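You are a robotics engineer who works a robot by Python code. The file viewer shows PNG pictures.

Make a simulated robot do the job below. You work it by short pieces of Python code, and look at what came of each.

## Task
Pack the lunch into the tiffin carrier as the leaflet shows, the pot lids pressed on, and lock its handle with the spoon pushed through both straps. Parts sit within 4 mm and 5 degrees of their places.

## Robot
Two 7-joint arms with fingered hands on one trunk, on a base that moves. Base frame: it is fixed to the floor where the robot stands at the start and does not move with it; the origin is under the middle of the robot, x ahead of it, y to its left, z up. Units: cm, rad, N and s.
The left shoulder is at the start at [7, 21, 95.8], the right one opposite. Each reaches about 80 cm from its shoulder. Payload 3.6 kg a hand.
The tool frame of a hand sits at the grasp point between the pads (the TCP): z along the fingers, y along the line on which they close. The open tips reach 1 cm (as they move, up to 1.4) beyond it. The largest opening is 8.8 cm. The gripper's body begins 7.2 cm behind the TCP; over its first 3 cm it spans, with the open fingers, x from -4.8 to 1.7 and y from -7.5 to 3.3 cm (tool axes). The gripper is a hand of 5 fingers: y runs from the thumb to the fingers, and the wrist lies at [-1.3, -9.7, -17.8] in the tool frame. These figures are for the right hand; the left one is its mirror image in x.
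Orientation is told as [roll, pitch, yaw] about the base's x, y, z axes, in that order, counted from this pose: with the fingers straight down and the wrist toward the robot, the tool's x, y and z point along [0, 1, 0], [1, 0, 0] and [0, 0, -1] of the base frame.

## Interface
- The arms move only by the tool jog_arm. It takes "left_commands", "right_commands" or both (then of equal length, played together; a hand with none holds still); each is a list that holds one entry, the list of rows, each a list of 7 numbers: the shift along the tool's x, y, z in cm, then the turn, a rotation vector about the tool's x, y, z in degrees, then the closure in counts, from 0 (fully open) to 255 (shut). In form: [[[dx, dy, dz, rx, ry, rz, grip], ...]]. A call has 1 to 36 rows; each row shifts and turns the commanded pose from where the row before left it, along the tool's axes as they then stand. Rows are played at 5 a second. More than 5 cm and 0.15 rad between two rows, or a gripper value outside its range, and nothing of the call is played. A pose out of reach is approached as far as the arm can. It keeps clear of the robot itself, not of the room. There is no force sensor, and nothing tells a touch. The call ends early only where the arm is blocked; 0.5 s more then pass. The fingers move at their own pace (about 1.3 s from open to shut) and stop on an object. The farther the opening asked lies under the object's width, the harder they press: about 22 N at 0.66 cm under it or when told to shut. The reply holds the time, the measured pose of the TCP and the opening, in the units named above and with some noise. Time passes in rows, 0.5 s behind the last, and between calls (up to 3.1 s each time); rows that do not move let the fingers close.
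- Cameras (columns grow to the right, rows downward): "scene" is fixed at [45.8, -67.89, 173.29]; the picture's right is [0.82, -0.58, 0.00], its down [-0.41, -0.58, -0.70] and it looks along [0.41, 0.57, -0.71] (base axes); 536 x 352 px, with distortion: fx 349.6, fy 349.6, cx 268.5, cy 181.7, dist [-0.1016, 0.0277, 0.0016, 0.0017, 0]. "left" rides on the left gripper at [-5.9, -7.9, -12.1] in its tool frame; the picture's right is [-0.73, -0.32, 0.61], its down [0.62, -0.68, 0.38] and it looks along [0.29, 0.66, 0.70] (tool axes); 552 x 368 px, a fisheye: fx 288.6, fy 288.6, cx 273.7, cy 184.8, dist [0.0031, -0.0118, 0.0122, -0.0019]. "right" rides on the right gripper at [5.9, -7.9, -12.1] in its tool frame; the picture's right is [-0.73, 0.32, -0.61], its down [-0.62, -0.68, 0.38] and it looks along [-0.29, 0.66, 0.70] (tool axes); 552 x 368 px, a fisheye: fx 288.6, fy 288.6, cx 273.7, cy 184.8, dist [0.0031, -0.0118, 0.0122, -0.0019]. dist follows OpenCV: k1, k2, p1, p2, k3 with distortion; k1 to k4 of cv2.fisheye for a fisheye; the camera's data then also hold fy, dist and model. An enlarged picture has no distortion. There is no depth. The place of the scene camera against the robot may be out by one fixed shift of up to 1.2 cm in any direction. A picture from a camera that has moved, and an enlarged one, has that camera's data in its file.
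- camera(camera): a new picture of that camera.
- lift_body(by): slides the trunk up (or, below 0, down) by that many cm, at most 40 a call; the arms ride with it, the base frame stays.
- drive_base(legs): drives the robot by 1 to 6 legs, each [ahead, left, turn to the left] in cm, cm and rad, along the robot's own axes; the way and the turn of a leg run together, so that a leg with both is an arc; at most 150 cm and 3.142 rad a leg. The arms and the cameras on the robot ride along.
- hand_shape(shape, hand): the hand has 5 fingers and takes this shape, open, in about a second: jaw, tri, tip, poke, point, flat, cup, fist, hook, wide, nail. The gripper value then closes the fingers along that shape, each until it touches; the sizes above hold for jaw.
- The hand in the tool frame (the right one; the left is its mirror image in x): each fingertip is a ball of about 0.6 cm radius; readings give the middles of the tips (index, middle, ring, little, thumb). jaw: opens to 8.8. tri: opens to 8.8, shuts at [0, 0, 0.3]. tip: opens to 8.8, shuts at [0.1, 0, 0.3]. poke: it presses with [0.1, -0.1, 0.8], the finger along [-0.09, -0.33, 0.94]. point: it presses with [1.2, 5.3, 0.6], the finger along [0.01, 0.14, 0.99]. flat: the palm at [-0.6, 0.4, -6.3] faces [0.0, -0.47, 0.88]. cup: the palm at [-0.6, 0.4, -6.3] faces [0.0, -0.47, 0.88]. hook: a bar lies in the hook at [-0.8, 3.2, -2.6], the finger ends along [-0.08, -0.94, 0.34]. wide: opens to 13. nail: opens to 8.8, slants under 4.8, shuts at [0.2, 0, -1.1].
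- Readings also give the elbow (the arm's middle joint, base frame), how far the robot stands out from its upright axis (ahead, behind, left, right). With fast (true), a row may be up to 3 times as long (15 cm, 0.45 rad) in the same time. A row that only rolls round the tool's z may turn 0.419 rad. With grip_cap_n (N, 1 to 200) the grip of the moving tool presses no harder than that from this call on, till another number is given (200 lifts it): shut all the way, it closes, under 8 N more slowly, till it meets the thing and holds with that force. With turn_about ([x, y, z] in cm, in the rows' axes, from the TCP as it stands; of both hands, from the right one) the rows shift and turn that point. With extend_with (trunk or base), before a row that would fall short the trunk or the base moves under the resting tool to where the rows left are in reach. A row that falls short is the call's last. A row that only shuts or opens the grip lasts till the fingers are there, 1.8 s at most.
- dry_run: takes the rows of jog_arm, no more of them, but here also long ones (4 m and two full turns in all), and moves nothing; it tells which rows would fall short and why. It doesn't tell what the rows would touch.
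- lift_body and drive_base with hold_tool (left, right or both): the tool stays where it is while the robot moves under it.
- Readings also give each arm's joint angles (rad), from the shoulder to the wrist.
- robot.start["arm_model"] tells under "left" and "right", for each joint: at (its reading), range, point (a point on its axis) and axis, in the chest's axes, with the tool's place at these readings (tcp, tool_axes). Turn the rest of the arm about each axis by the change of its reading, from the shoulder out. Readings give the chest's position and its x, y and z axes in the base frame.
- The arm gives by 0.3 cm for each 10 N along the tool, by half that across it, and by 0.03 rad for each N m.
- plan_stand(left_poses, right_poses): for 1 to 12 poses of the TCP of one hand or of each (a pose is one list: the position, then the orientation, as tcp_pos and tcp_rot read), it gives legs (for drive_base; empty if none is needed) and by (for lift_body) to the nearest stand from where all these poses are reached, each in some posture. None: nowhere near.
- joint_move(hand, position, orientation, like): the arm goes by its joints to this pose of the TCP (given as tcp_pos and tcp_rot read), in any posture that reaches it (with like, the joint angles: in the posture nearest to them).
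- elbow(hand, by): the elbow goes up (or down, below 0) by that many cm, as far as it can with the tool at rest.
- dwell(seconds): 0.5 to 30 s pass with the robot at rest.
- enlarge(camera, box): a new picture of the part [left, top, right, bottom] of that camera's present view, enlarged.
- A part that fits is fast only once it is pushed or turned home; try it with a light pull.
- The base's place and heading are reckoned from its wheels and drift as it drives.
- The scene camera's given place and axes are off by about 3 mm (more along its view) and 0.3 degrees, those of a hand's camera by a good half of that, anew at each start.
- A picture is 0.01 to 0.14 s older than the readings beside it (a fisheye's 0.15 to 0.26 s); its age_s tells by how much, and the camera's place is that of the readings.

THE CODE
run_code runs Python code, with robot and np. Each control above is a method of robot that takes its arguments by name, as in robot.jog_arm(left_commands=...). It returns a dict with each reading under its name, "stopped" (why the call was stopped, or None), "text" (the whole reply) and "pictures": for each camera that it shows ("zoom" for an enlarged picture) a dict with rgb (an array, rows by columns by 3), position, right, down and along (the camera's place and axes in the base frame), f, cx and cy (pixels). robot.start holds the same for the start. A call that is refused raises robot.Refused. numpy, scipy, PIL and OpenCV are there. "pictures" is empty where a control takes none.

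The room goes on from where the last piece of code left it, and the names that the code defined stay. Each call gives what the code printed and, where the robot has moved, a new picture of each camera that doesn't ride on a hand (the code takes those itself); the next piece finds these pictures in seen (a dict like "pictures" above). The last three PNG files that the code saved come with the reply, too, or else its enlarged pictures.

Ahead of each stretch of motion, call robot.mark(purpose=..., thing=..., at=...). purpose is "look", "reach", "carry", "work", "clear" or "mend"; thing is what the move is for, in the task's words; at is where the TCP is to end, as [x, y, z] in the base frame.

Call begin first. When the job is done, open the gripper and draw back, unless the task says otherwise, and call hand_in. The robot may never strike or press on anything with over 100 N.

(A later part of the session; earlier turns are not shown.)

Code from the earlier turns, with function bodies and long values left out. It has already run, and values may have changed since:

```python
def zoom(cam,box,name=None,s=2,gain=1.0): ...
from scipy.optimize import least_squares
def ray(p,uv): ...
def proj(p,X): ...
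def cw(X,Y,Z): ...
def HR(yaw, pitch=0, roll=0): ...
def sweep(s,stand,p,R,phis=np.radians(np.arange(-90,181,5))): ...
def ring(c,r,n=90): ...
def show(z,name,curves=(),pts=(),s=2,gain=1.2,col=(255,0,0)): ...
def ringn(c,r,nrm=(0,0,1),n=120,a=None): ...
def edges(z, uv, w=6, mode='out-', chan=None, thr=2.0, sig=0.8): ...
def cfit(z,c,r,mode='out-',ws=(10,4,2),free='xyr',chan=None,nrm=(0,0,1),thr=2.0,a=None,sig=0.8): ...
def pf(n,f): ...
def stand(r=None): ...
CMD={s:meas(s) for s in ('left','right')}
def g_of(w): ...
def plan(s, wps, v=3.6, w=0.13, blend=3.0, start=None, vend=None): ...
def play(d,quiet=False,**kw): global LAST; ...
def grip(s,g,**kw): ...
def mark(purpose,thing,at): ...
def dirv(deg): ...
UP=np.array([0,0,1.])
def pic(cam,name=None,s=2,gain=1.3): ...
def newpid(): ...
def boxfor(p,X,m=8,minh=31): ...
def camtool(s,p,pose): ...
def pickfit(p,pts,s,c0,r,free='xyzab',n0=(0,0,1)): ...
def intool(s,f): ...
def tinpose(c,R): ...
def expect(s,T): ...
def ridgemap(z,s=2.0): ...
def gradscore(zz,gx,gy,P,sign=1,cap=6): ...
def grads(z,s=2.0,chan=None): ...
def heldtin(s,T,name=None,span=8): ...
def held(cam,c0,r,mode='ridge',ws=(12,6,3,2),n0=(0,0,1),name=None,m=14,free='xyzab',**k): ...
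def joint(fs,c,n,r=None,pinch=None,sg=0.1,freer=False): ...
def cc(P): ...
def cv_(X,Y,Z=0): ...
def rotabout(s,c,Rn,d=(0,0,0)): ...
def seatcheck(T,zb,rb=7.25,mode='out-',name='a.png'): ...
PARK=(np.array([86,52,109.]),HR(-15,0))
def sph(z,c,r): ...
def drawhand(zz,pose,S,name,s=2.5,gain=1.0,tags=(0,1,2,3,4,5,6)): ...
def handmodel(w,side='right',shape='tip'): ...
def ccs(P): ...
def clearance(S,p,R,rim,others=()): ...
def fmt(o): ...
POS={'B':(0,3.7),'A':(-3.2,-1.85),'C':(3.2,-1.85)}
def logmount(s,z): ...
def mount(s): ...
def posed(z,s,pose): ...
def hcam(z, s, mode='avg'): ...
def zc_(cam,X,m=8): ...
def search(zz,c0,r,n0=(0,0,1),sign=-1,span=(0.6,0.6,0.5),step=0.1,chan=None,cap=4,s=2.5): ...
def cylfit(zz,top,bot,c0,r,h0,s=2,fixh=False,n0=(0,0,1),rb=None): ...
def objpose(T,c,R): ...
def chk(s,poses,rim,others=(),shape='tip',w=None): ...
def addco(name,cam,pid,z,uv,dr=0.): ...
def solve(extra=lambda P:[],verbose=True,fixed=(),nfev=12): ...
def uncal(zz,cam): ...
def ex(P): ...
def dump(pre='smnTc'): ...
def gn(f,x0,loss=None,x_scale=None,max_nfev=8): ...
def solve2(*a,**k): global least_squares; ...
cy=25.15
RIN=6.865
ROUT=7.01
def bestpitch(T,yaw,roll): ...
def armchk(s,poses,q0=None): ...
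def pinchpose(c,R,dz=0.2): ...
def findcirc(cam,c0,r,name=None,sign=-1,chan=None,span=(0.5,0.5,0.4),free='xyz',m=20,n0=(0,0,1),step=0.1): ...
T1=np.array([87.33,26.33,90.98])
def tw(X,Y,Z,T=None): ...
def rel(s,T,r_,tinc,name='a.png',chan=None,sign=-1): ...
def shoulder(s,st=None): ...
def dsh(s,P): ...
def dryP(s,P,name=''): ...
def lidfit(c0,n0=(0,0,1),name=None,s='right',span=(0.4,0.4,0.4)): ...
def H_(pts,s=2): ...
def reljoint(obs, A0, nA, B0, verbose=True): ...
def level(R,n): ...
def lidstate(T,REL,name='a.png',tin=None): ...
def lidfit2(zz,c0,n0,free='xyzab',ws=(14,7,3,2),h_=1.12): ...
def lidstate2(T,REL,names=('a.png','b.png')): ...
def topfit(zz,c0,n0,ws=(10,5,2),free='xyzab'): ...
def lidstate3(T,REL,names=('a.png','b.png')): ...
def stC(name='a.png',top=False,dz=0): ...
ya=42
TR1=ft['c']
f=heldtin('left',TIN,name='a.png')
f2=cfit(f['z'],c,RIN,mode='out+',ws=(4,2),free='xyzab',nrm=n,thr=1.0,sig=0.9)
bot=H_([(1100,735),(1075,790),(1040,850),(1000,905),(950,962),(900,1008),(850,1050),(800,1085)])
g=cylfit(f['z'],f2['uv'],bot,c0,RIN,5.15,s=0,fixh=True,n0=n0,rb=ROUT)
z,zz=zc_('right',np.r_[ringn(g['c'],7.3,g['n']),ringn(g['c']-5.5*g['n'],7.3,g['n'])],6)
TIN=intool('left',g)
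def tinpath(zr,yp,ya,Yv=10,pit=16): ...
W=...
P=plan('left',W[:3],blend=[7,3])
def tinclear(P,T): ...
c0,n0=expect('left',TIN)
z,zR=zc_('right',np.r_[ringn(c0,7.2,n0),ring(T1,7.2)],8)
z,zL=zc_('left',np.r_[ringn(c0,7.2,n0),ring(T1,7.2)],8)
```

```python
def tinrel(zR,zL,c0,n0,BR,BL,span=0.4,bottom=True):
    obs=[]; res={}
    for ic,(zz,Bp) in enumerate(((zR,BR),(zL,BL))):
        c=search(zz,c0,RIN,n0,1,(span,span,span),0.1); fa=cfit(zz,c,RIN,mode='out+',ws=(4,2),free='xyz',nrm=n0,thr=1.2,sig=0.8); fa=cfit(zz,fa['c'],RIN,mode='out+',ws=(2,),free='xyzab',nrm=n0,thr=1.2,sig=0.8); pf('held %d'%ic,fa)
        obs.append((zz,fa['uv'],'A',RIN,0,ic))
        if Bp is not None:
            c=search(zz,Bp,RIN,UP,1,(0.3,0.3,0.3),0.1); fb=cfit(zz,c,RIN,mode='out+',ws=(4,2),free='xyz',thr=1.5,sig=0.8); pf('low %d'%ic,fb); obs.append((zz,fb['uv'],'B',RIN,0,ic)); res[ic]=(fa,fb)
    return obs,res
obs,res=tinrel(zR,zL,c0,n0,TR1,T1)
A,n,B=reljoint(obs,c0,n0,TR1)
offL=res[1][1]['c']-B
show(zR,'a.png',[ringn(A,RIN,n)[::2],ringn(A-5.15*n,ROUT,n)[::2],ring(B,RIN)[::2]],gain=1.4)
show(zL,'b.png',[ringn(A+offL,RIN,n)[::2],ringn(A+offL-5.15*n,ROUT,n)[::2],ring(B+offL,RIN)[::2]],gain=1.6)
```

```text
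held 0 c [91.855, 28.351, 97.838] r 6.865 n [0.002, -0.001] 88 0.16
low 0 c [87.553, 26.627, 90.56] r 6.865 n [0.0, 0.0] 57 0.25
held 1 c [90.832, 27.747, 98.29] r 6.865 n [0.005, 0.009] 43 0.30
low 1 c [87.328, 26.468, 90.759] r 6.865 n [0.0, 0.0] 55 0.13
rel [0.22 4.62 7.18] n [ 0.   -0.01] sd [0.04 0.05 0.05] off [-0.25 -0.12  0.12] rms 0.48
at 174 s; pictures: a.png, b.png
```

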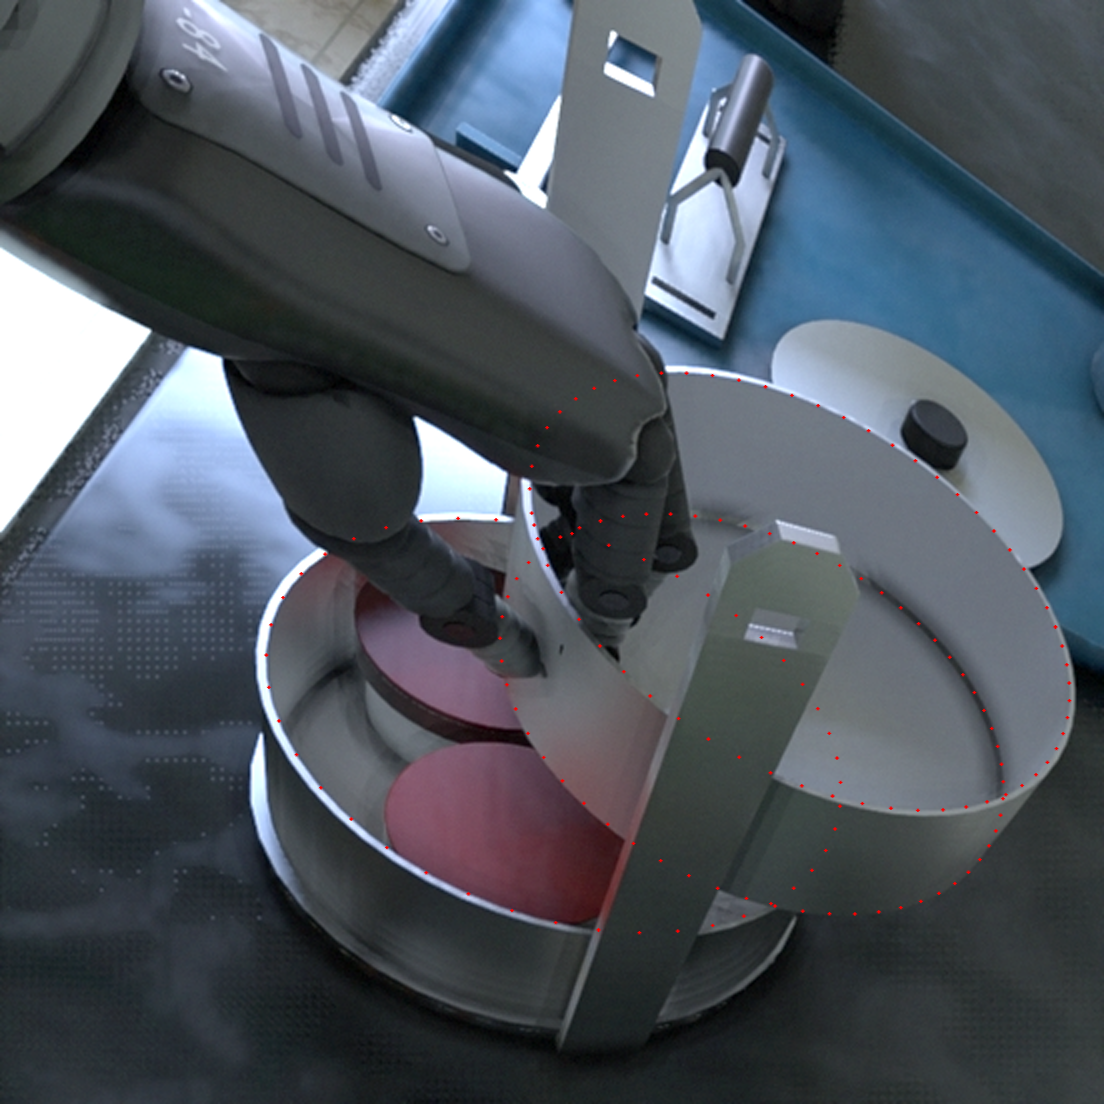

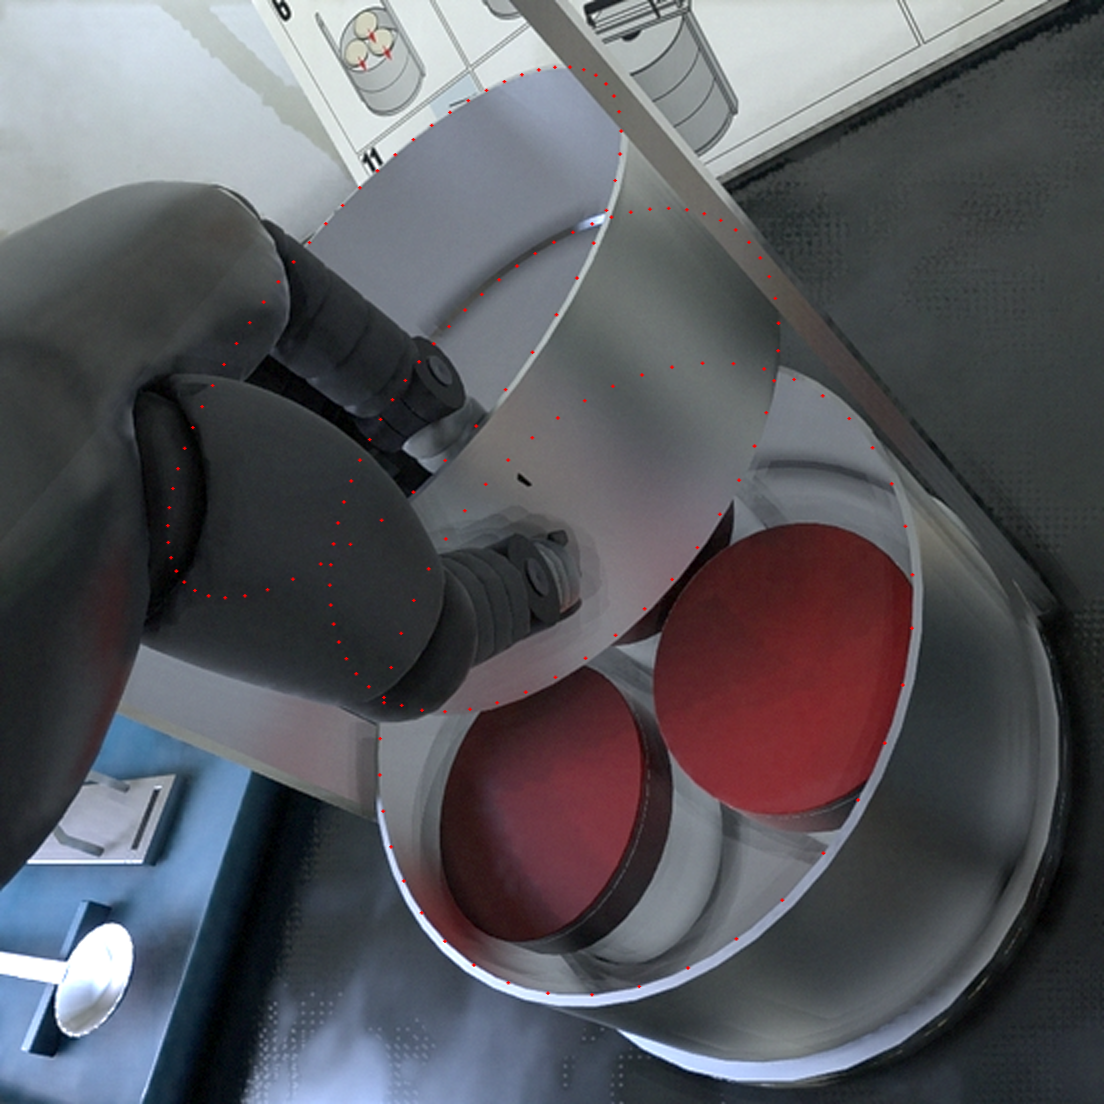

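```python
TIN=(CMD['left'][1].T@(A-CMD['left'][0]),CMD['left'][1].T@n)   # in the right camera's reckoning
p,R=CMD['left']; TR1=B.copy()
W=[(p+cv_(-0.2,-1.5,-0.3),R),(p+cv_(-0.22,-4.6,-1.0),R)]
P=plan('left',W,v=1.4,blend=0.5)
if dryP('left',P):
    play({'left':P})
    c0,n0=expect('left',TIN)
    z,zR=zc_('right',np.r_[ringn(c0,7.2,n0),ring(T1,7.2)],8)
    c=search(zR,c0,RIN,n0,1,(0.4,0.4,0.4),0.1); fa=cfit(zR,c,RIN,mode='out+',ws=(4,2),free='xyz',nrm=n0,thr=1.2,sig=0.8); fa=cfit(zR,fa['c'],RIN,mode='out+',ws=(2,),free='xyzab',nrm=n0,thr=1.2,sig=0.8); pf('held',fa); print(cc(fa['c'])-cc(TR1))
    show(zR,'a.png',[ringn(fa['c'],RIN,fa['n'])[::2],ringn(fa['c']-5.15*fa['n'],ROUT,fa['n'])[::2],ring(TR1,ROUT)[::2]],gain=1.4)
    z,zL=zc_('left',np.r_[ringn(c0,7.2,n0),ring(T1,7.2)],8); show(zL,'b.png',[],gain=1.6)
```

```text
dry  every row is in reach
t 176.6 stopped None chest [48.43, 15.75, 113.17]
  left [82.06, 22.38, 94.73] [0.1, -15.8, 30.2] w 0.0 q [2.38, -0.24, -2.08, 2.35, 1.39, -1.41, 2.83] elb [73.51, 32.22, 133.54]
  lag [0.03 0.04 0.25] [-0.03  0.27  0.08]
held c [87.735, 26.592, 96.822] r 6.865 n [0.003, -0.001] 90 0.08
[0.06 0.15 6.19]
at 177 s; pictures: scene, a.png, b.png
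```

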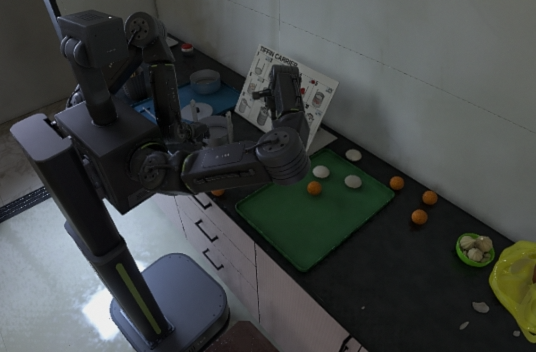

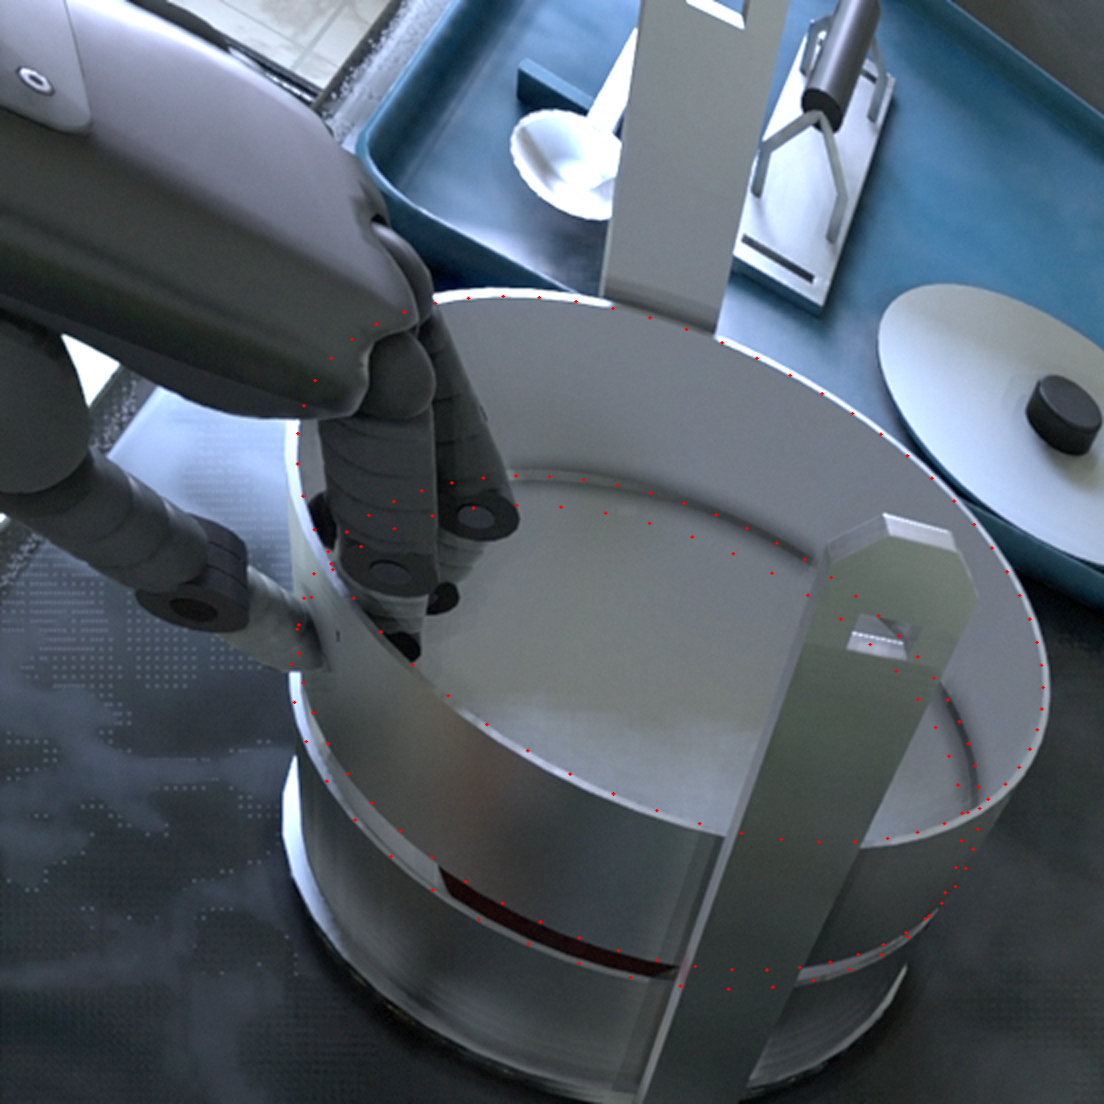

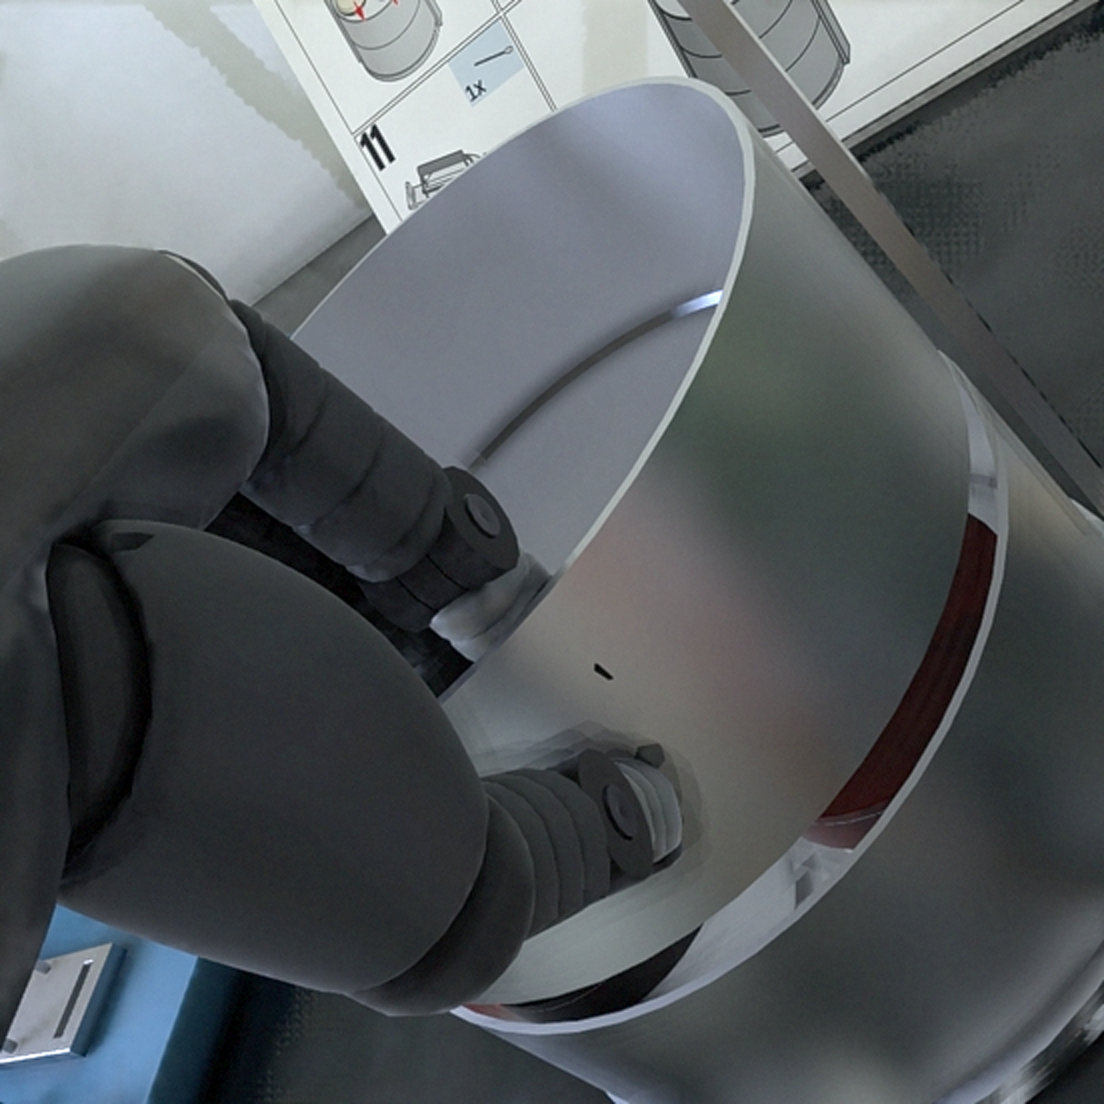

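```python
def tinR(c0,n0,name='a.png',low=None):
    z,zR=zc_('right',np.r_[ringn(c0,7.2,n0),ring(c0-6*UP,7.2)],8)
    c=search(zR,c0,RIN,n0,1,(0.4,0.4,0.4),0.1); fa=cfit(zR,c,RIN,mode='out+',ws=(4,2),free='xyz',nrm=n0,thr=1.2,sig=0.8); fa=cfit(zR,fa['c'],RIN,mode='out+',ws=(2,),free='xyzab',nrm=n0,thr=1.2,sig=0.8); pf('tin',fa); fa['z']=zR
    show(zR,name,[ringn(fa['c'],RIN,fa['n'])[::2],ringn(fa['c']-5.15*fa['n'],ROUT,fa['n'])[::2]]+([ring(low,ROUT)[::2]] if low is not None else []),gain=1.4)
    return fa
p,R=CMD['left']; d=cv_(-0.05,-0.16)
mark('carry','second tin',p+d-1.15*UP)
play({'left':[(p+d-k*UP,R,255) for k in (0.1,0.4,0.75,1.05,1.2)]})
fa=tinR(TR1+5.15*UP,UP,low=TR1); print(cc(fa['c'])-cc(TR1))
z,zL=zc_('left',np.r_[ring(T1+5*UP,7.2),ring(T1,7.2)],8); show(zL,'b.png',[],gain=1.6)
```

```text
t 177.8 stopped None chest [48.41, 15.55, 113.15]
  left [81.86, 22.42, 93.88] [0.1, -15.9, 30.4] w 0.0 q [2.36, -0.27, -2.1, 2.35, 1.37, -1.42, 2.86] elb [73.86, 31.59, 132.88]
  lag [-0.    0.11  0.6 ] [0.06 0.12 0.25]
tin c [87.501, 26.578, 96.083] r 6.865 n [-0.012, -0.01] 85 0.15
[-0.02 -0.07  5.45]
at 178 s; pictures: scene, a.png, b.png
```

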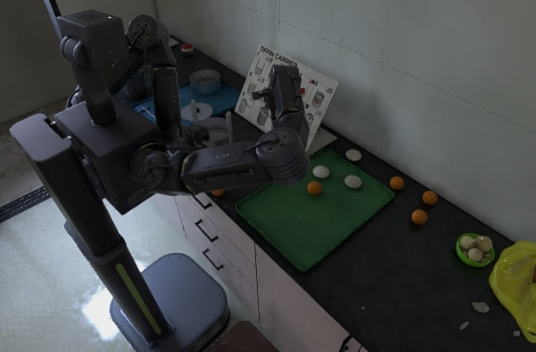

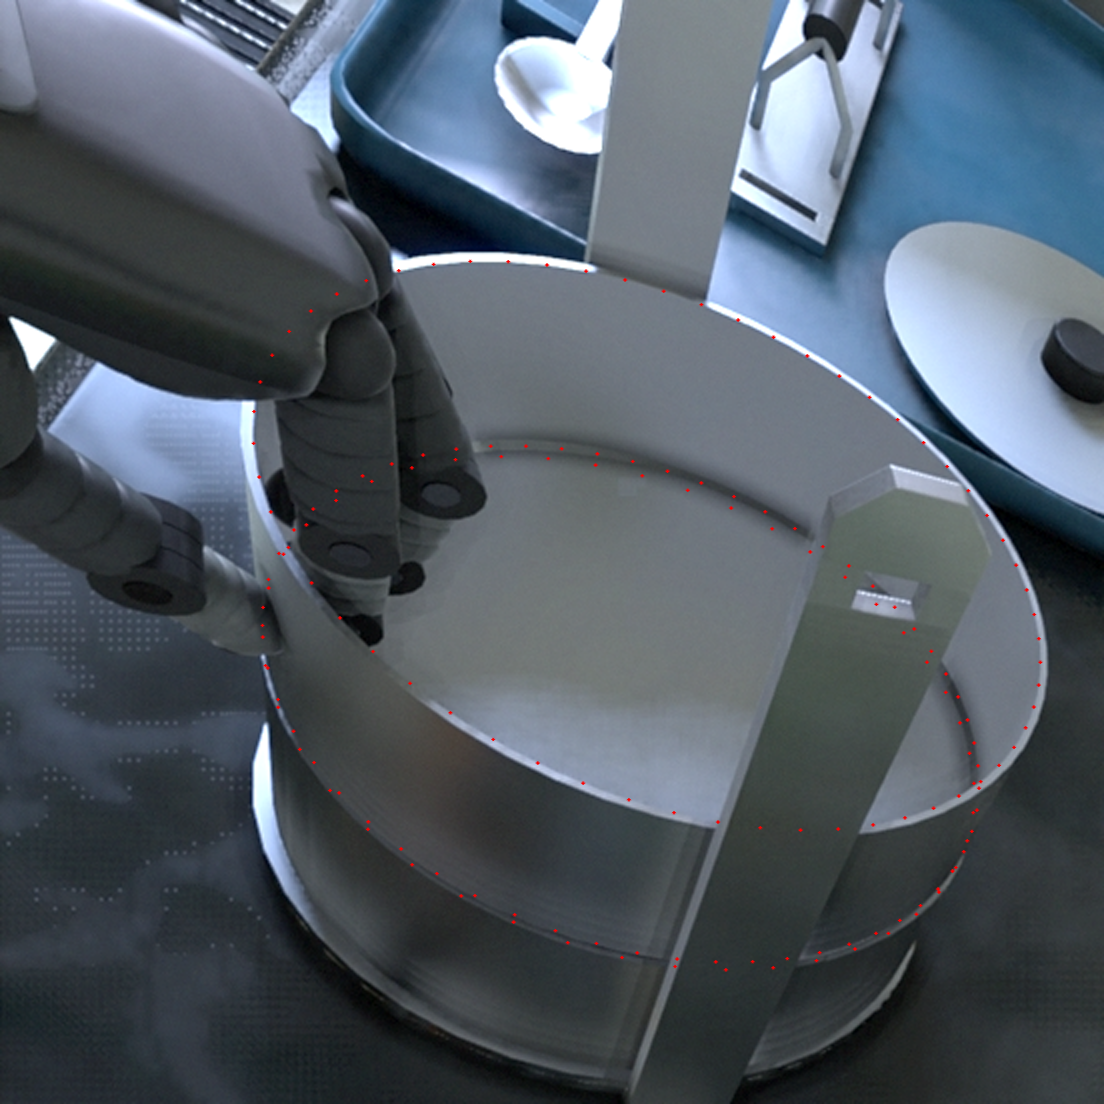

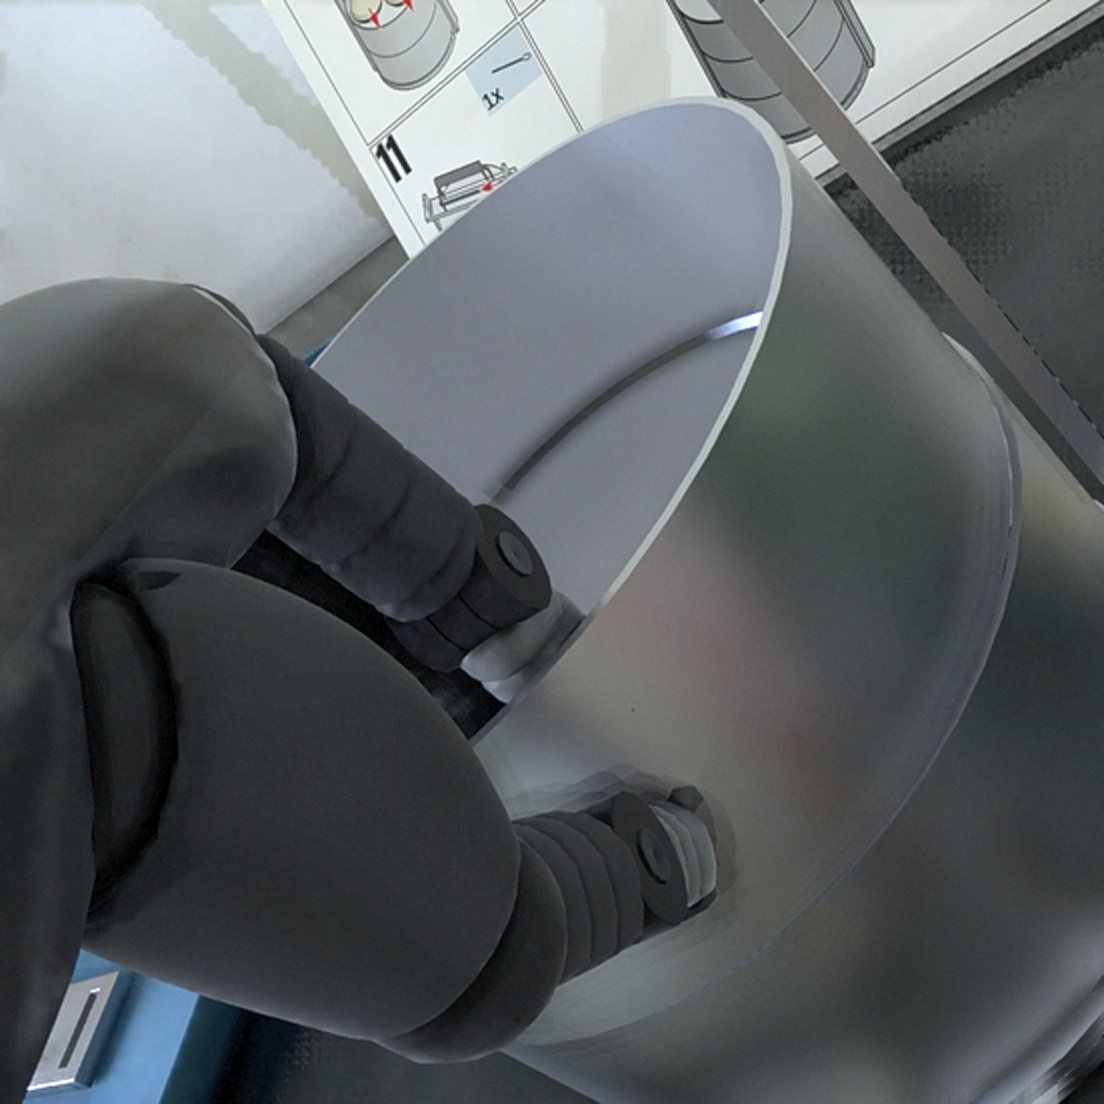

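```python
p,R=CMD['left']
mark('clear','second tin',PARK[0])
play({'left':[(p+0.25*UP,R,255),(p+0.25*UP,R,g_of(2.4))]})
fa=tinR(TR1+5.3*UP,UP,low=TR1); print(cc(fa['c'])-cc(TR1))
p,R=CMD['left']
WL=[(p+5*UP+cv_(0,0.8),HR(cy+5,12)),(np.r_[p[:2],110.5]+cv_(0,3.5),HR(cy+3,6)),(cw(-14,4,111),HR(12,2)),PARK]
PL=plan('left',WL,blend=[2,4,6]); dryP('left',PL)
for q in PL: print(cc(q[0]), fmt(clearance(handmodel(2.4,'left','jaw'),q[0],q[1],96.2)))
```

```text
t 179.4 stopped None chest [48.46, 15.55, 113.13]
  left [81.89, 22.3, 93.9] [0.1, -15.9, 30.3] w 2.41 q [2.36, -0.27, -2.1, 2.35, 1.37, -1.42, 2.86] elb [73.77, 31.67, 132.8]
  lag [ 0.03 -0.01  0.37] [0.01 0.09 0.12]
tin c [87.523, 26.56, 95.947] r 6.865 n [-0.0, 0.004] 88 0.18
[ 0.   -0.06  5.31]
dry  every row is in reach
[ 1.21 -6.29 94.64] strap 4.98(0) wall 0.45(2)
[ 1.21 -5.92 96.99] strap 4.69(0) wall 0.12(2)
[  1.21  -5.26 100.36] strap 4.29(0) wall 2.94(2)
[  1.21  -4.48 103.82] strap 4.18(0) wall 6.47(2)
[  1.18  -3.69 107.27] strap 4.98(0) wall 10.04(2)
[ -0.31  -2.38 110.06] strap 5.59(0) wall 13.08(2)
[ -3.41  -0.85 110.65] strap 4.37(0) wall 13.66(2)
[ -6.63   0.62 110.76] strap 3.96(2) wall 13.55(2)
[ -9.85   2.11 110.85] strap 4.67(2) wall 14.01(2)
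[-13.03   3.67 110.77] strap 6.84(2) wall 15.07(0)
[-16.14   5.32 110.48] strap 9.78(0) wall 16.40(0)
[-19.03   6.99 109.98] strap 12.46(0) wall 17.92(0)
[-21.55   8.49 109.48] strap 14.94(0) wall 19.52(0)
[-23.2    9.47 109.14] strap 16.61(0) wall 20.71(0)
[-23.9    9.89 109.  ] strap 17.33(0) wall 21.24(0)
at 179 s; pictures: scene, a.png
```

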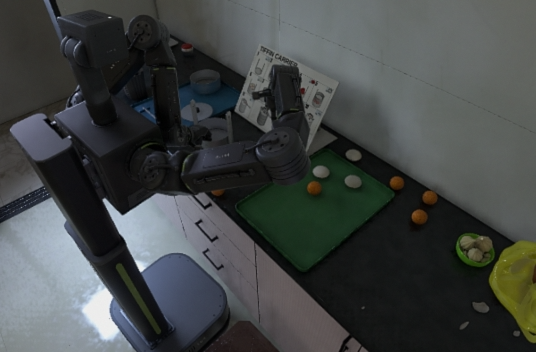

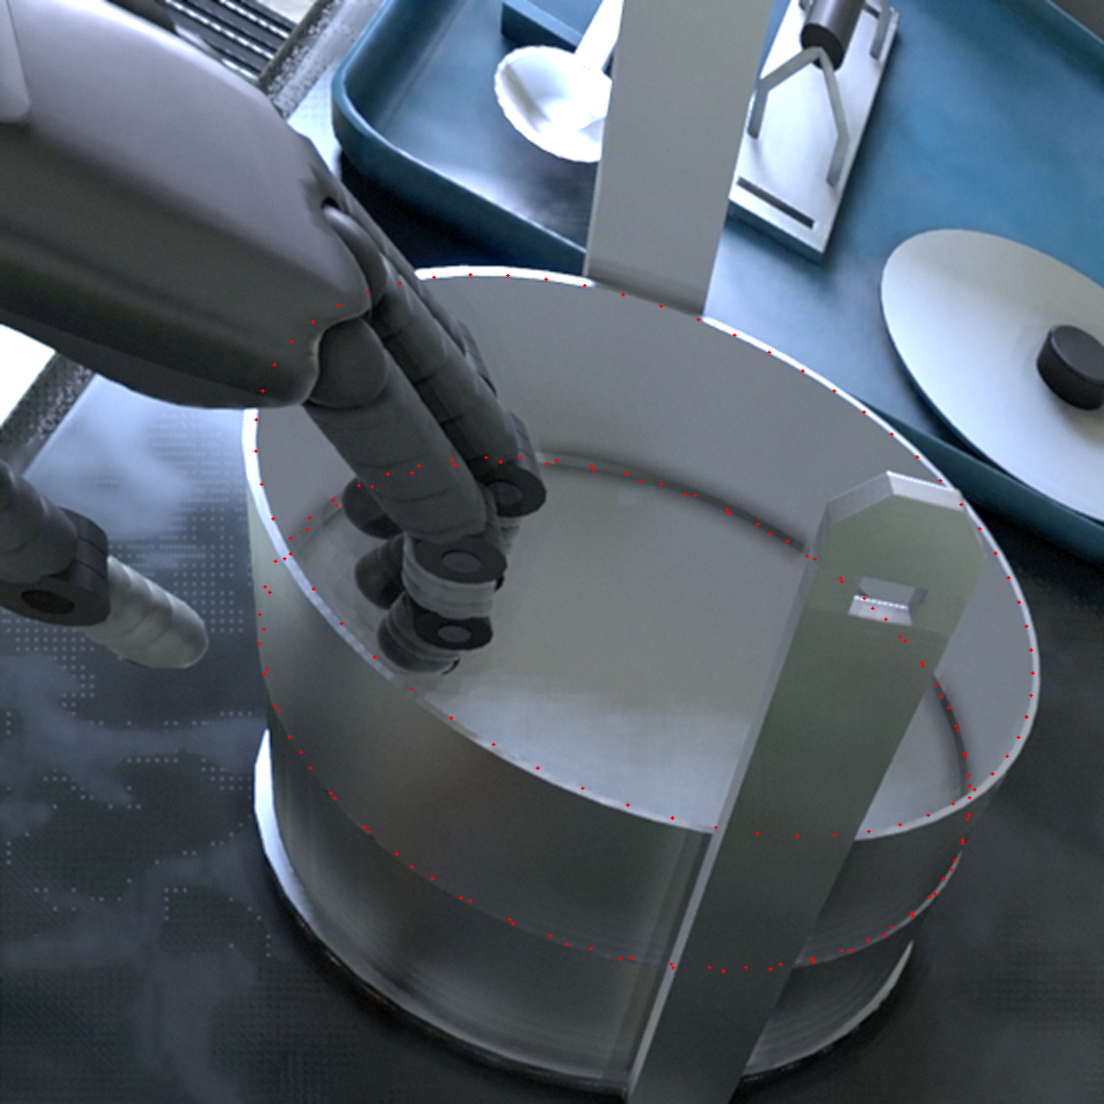

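```python
TR2=fa['c'].copy(); T2=T1+5.2*UP
st=stand()
def bestori(X,Y,zc,w,rim,others,yaws,pits,rolls,zch=None,shape='tip',top=8,dz=0.3,minm=0.03):
    S=handmodel(w,'right',shape); res=[]
    for yw in yaws:
        for pt in pits:
            for rl in rolls:
                R=HR(cy+yw,pt,rl); p=pinchpose(tw(X,Y,zc),R,dz); c=clearance(S,p,R,rim,others)
                m=min(c['strap'][0]-0.4,c['wall'][0],c['other'][0]+0.2 if 'other' in c else 9)
                res.append((m,yw,pt,rl,c,p,R))
    res.sort(key=lambda a:-a[0]); out=[]
    for m,yw,pt,rl,c,p,R in res[:400]:
        o=sweep('right',st[:3]+[st[3] if zch is None else zch],p,R,np.radians(np.arange(-60,181,15))); x=[a for a in o if a[1]=='B-']
        if x and max(a[2] for a in x)>minm:
            b=max(x,key=lambda a:a[2]); out.append((m,yw,pt,rl)); print('  %.2f yaw+%d pitch %d roll %d  %s  arm m%.2f@%d'%(m,yw,pt,rl,fmt(c),b[2],b[0]))
            if len(out)>=top: break
    return out
zi=T2[2]-4.87+1.1
oth=lambda ks:[(POS[k][0]-0.1,POS[k][1]+0.18,T2[2]-4.87+2.0,2.6) for k in ks]
for k,yaws in (('B',list(range(55,125,5))+list(range(-110,-55,5))),('A',range(0,70,5)),('C',range(-60,5,5))):
    print(k); bestori(*POS[k],zi,6.4,T2[2],oth([j for j in 'ABC' if j!=k]),yaws,range(-20,21,5),range(-30,56,5),top=6)
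```

```text
B
  0.52 yaw+85 pitch -5 roll 45  strap 1.32(4) wall 0.60(0) other 0.32(0)  arm m0.26@75
  0.45 yaw+-100 pitch -15 roll 0  strap 1.50(4) wall 0.45(2) other 0.47(1)  arm m0.19@150
  0.41 yaw+80 pitch -10 roll 45  strap 2.16(0) wall 0.41(0) other 0.34(0)  arm m0.27@90
  0.41 yaw+85 pitch 0 roll 45  strap 0.81(4) wall 0.60(0) other 0.42(2)  arm m0.25@59
  0.39 yaw+-100 pitch -20 roll 0  strap 2.38(3) wall 0.39(0) other 0.24(1)  arm m0.23@150
  0.39 yaw+80 pitch -5 roll 50  strap 2.22(0) wall 0.39(0) other 0.21(0)  arm m0.22@75
A
  0.61 yaw+35 pitch 5 roll -10  strap 1.18(0) wall 0.61(0) other 0.51(1)  arm m0.26@75
  0.58 yaw+15 pitch -15 roll 0  strap 1.20(3) wall 0.58(2) other 0.47(1)  arm m0.41@135
  0.58 yaw+25 pitch -5 roll -5  strap 1.50(0) wall 0.58(0) other 0.53(1)  arm m0.33@105
  0.55 yaw+30 pitch 0 roll -10  strap 1.45(0) wall 0.70(0) other 0.35(1)  arm m0.29@90
  0.54 yaw+20 pitch -10 roll -5  strap 1.60(3) wall 0.68(0) other 0.34(1)  arm m0.38@119
  0.53 yaw+15 pitch -10 roll -5  strap 1.85(3) wall 0.53(2) other 0.34(1)  arm m0.38@119
C
  0.53 yaw+-20 pitch 0 roll 30  strap 0.93(1) wall 0.61(1) other 0.55(0)  arm m0.08@150
  0.52 yaw+-15 pitch 0 roll 30  strap 1.03(1) wall 0.52(2) other 0.32(0)  arm m0.11@150
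  0.44 yaw+-25 pitch 0 roll 30  strap 0.84(1) wall 0.50(1) other 0.82(0)  arm m0.05@150
  0.40 yaw+-20 pitch -5 roll 30  strap 0.80(1) wall 0.46(1) other 0.35(0)  arm m0.13@150
  0.34 yaw+-15 pitch 0 roll 35  strap 1.40(1) wall 0.57(2) other 0.14(0)  arm m0.04@150
  0.31 yaw+-20 pitch 5 roll 25  strap 0.71(1) wall 0.33(1) other 0.97(0)  arm m0.09@150
at 179 s; pictures: none, as the robot has not moved
```

```python
ID=[np.array([110.8,-6.4,86.8]),np.array([116.5,-16.4,86.8]),np.array([127.1,-6.4,86.4])]
z,zs=zc_('scene',np.vstack([ring(c,4) for c in ID]),6)
show(zs,'a.png',[ring(c,2.9)[::3] for c in ID],gain=1.5)
z=zoom('scene',[330,135,376,181],'b.png',gain=1.6)
```

```text
at 179 s; pictures: a.png, b.png
```

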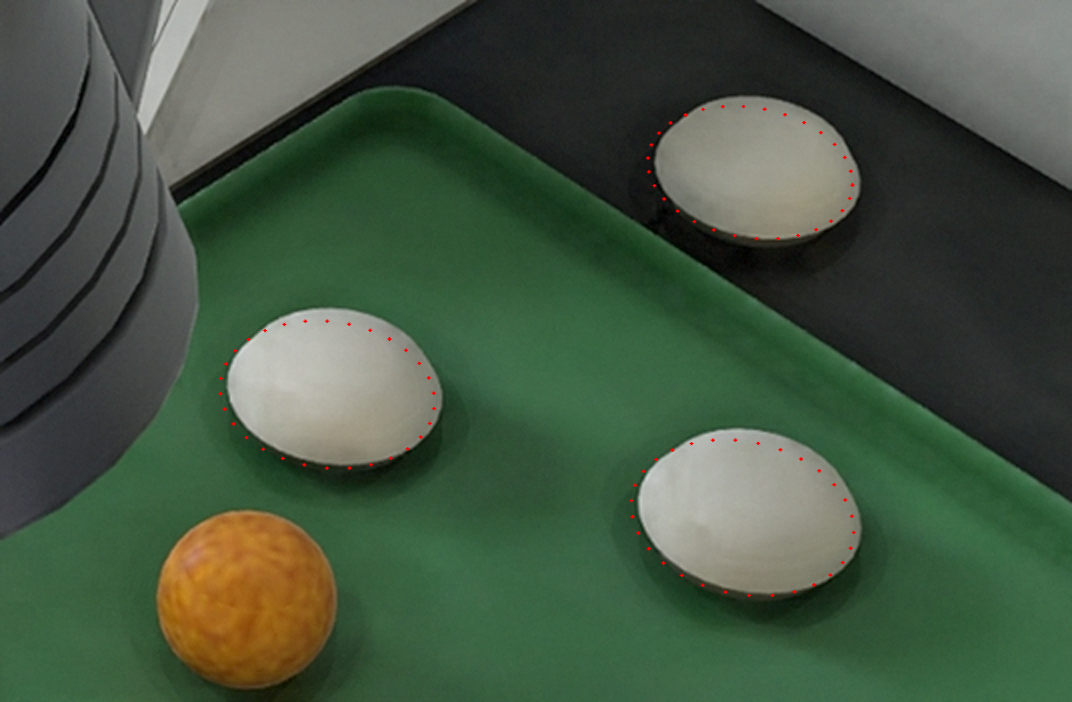

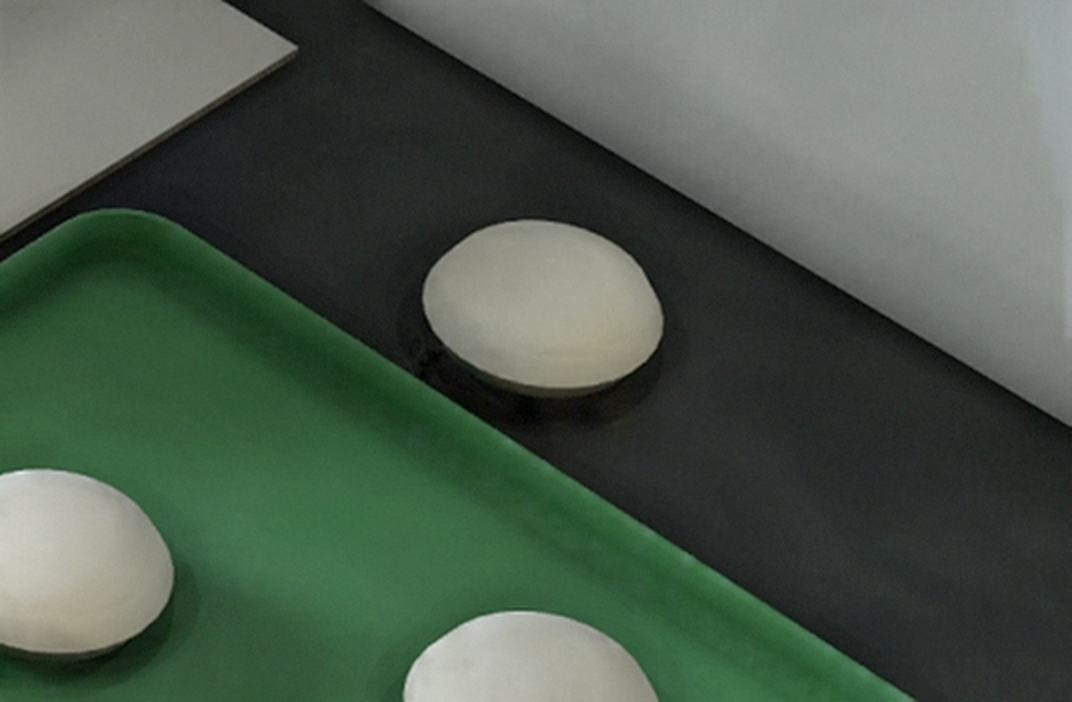

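```python
p,R=CMD['left']
WL=[(p+4*UP+cv_(0,0.1),HR(cy+5,14),None,2.2),(np.r_[p[:2],110.5]+cv_(0,3.5),HR(cy+3,6)),(cw(-14,4,111),HR(12,2)),PARK]
PL=plan('left',WL,blend=[1.5,4,6])
ID[0]+=[0.2,-0.1,0]; ID[1]+=[0.2,-0.1,0]; ID[2]+=[0.15,-0.1,0]
Rk=HR(35,-5,-5); pk=pinchpose(ID[0],Rk,0.3)
PR=plan('right',[(pk+[-3,4,13],HR(45,-5,-5),g_of(7.2)),(pk+6*UP,Rk)],blend=5)
print(len(PL),len(PR))
if dryP('left',PL) and dryP('right',PR):
    mark('reach','first idli',pk)
    play({'left':PL,'right':PR})
    z,zz=zc_('right',np.r_[ring(ID[0],3.6),ring(ID[0]+1.3*UP,3)],14); show(zz,'a.png',[ring(ID[0],2.9)[::2]],gain=1.2)
    z,zz2=zc_('right',np.r_[ring(ID[1],3.6),ring(ID[1]+1.3*UP,3)],10); show(zz2,'b.png',[ring(ID[1],2.9)[::2]],gain=1.2)
```

```text
15 9
dry  every row is in reach
dry  every row is in reach
t 183.6 stopped None chest [48.5, 15.79, 113.69]
  left [86.03, 52.13, 109.11] [-0.1, 0.2, -14.8] w 2.43 q [2.54, 1.36, -2.16, 2.12, 1.74, -1.17, 0.3] elb [51.19, 67.82, 120.04]
  right [110.81, -6.45, 93.0] [4.9, 5.0, 35.1] w 7.05 q [1.92, 1.1, -2.12, 1.52, 1.88, -0.79, -0.09] elb [79.73, -25.93, 117.62]
  lag [0.03 0.13 0.11] [-0.01  0.18  0.16]
  lag [-0.23  0.06 -0.1 ] [-0.05 -0.05  0.07]
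at 184 s; pictures: scene, a.png, b.png
```

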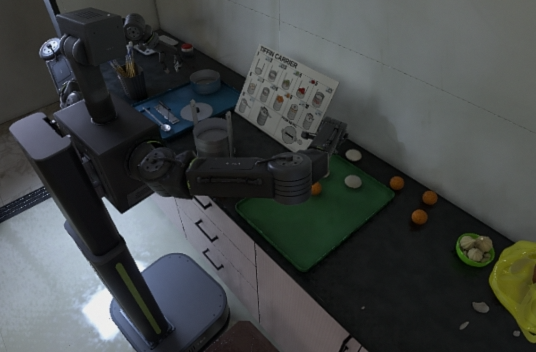

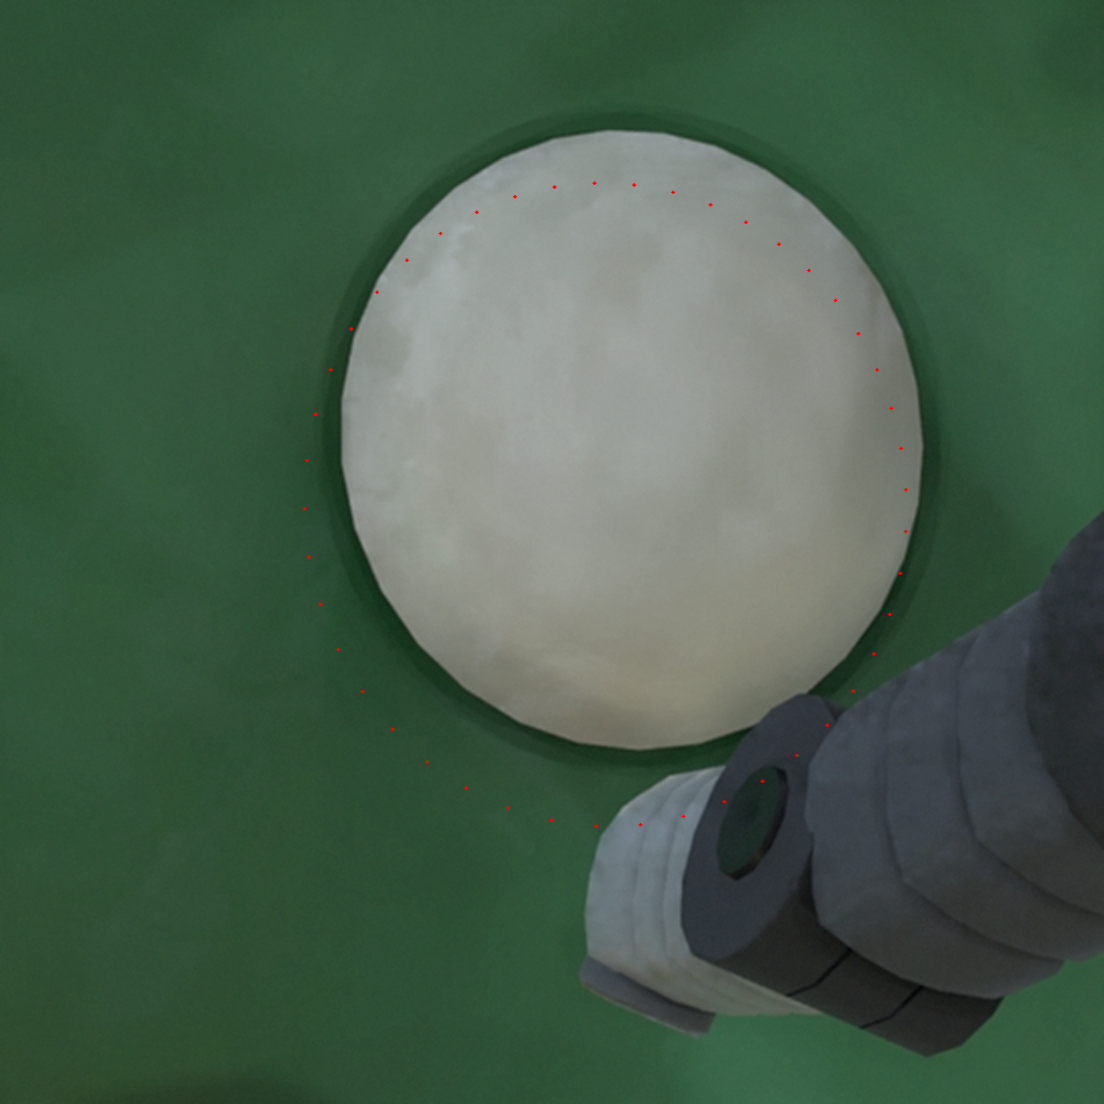

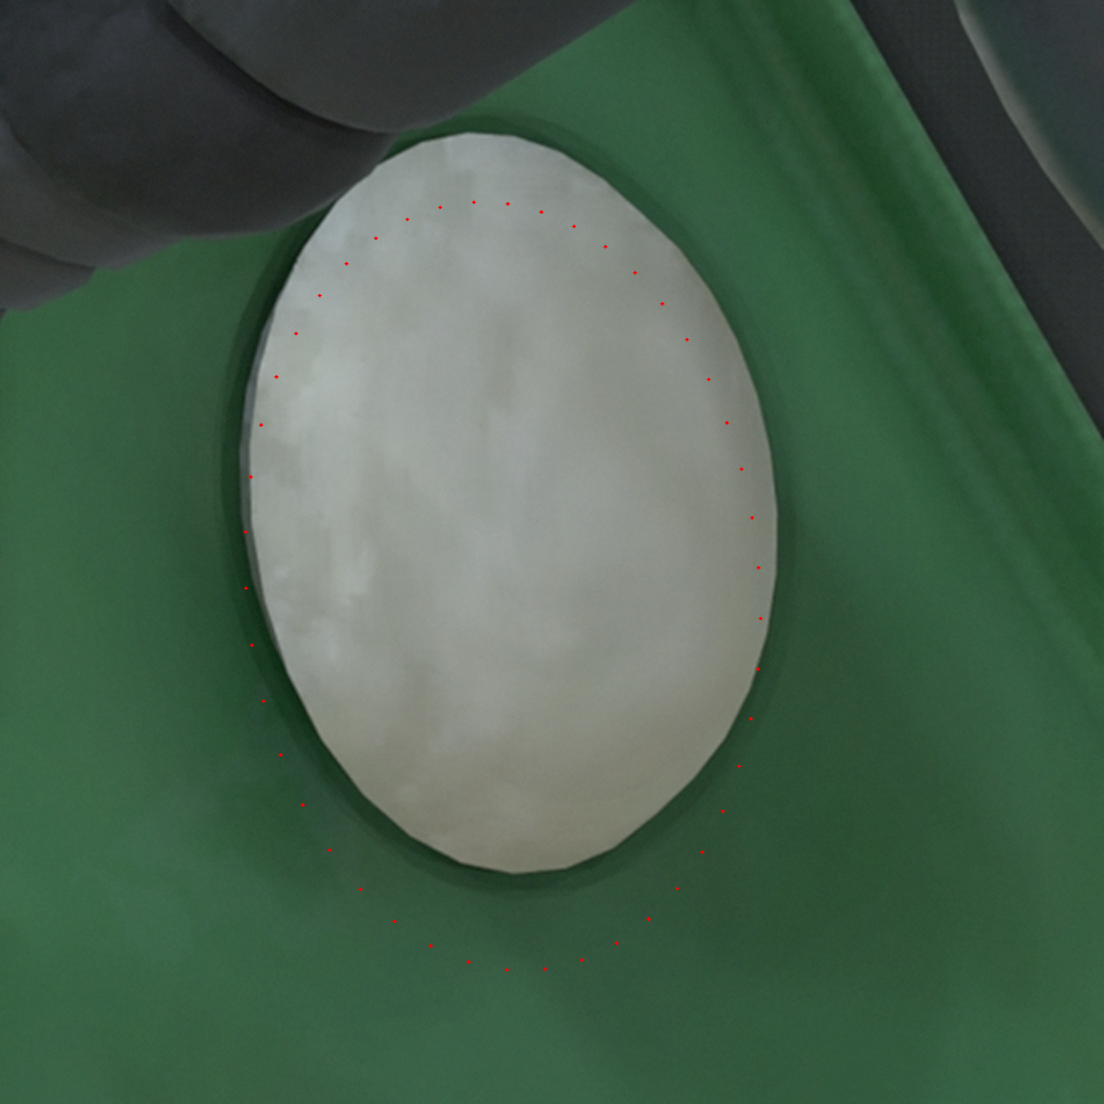

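```python
def ellsil(zz,c,r,hh,n=(0,0,1),k=120):
    # outline of a spheroid seen from the camera
    n=np.array(n,float); n/=np.linalg.norm(n); M=r*np.eye(3)+(hh-r)*np.outer(n,n); o=np.linalg.solve(M,np.array(zz['position'])-c); d=np.linalg.norm(o)
    return c+ringn(o/d**2,np.sqrt(1-1/d**2),o/d,n=k)@M.T
def ellres(zz,uv,c,r,hh,n=(0,0,1)):
    n=np.array(n,float); n/=np.linalg.norm(n); M=r*np.eye(3)+(hh-r)*np.outer(n,n); Mi=np.linalg.inv(M); o=Mi@(np.array(zz['position'])-c); d=ray(zz,uv)@Mi.T; d/=np.linalg.norm(d,axis=1)[:,None]
    q=o-d*(d@o)[:,None]; s=np.linalg.norm(q,axis=1); g=(q/s[:,None])@Mi.T
    return (s-1)/np.linalg.norm(g,axis=1)*zz['f']/np.linalg.norm(np.array(zz['position'])-c)
def ellfit(zz,c,r,hh,free='xyz',ws=(40,20,8,3,2),chan=None,mode='out-',n=(0,0,1),thr=3,pri=None):
    x0=np.r_[c,r,hh,n[0]/n[2],n[1]/n[2]]; idx=['xyzrhab'.index(k) for k in free]; xi=x0.copy()
    for w in ws:
        S=proj(zz,ellsil(zz,x0[:3],x0[3],x0[4],[x0[5],x0[6],1]))
        a=S-S.mean(0)
        uv=edges(zz,S,w,mode,chan,thr,1.0)
        def F(v):
            x=x0.copy(); x[idx]=v; e=ellres(zz,uv,x[:3],x[3],x[4],[x[5],x[6],1]); return np.r_[e,(x[:3]-xi[:3])/(2.0 if pri is None else pri)]
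        o=least_squares(F,x0[idx],loss='cauchy',f_scale=max(0.5,w/6)); x0[idx]=o.x
    e=o.fun[:-3]; ok=np.abs(e)<1.2; nn=np.array([x0[5],x0[6],1])
    return dict(c=x0[:3].copy(),r=x0[3],h=x0[4],n=nn/np.linalg.norm(nn),k=int(ok.sum()),e=float(e[ok].std()),uv=uv[ok],z=zz)
for c in ID:
    f=ellfit(zs,c,2.9,1.2,free='xyrh',ws=(6,3,2),chan=(1,0,0)); pf('scene h=%.2f'%f['h'],f)
fi=ellfit(zz,ID[0],2.88,1.1,chan=(1,0,0)); pf('hand',fi)
fi2=ellfit(zz2,ID[1],2.88,1.1,chan=(1,0,0),free='xyzh'); pf('hand2 h=%.2f'%fi2['h'],fi2)
fc=cfit(zz,fi['c'],2.88,ws=(6,3,2),free='xyzab',chan=(1,0,0)); pf('circle',fc)
show(zz,'a.png',[ellsil(zz,fi['c'],fi['r'],fi['h'])[::2],ringn(fc['c'],2.88,fc['n'])[::4]],gain=1.2)
show(zz2,'b.png',[ellsil(zz2,fi2['c'],fi2['r'],fi2['h'])[::2],ring(fi2['c'],2.88)[::3]],gain=1.2)
```

```text
scene h=0.97 c [111.155, -6.319, 86.8] r 2.907 n [0.0, 0.0] 102 0.42
scene h=0.97 c [116.819, -16.377, 86.8] r 2.906 n [0.0, 0.0] 103 0.44
scene h=0.97 c [127.418, -6.419, 86.4] r 2.914 n [0.0, 0.0] 102 0.44
hand c [111.575, -6.055, 86.502] r 2.880 n [0.0, 0.0] 113 0.63
hand2 h=0.97 c [117.076, -16.0, 86.876] r 2.880 n [0.0, 0.0] 79 0.47
circle c [111.522, -6.063, 86.676] r 2.880 n [-0.004, -0.002] 117 0.23
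at 184 s; pictures: a.png, b.png
```

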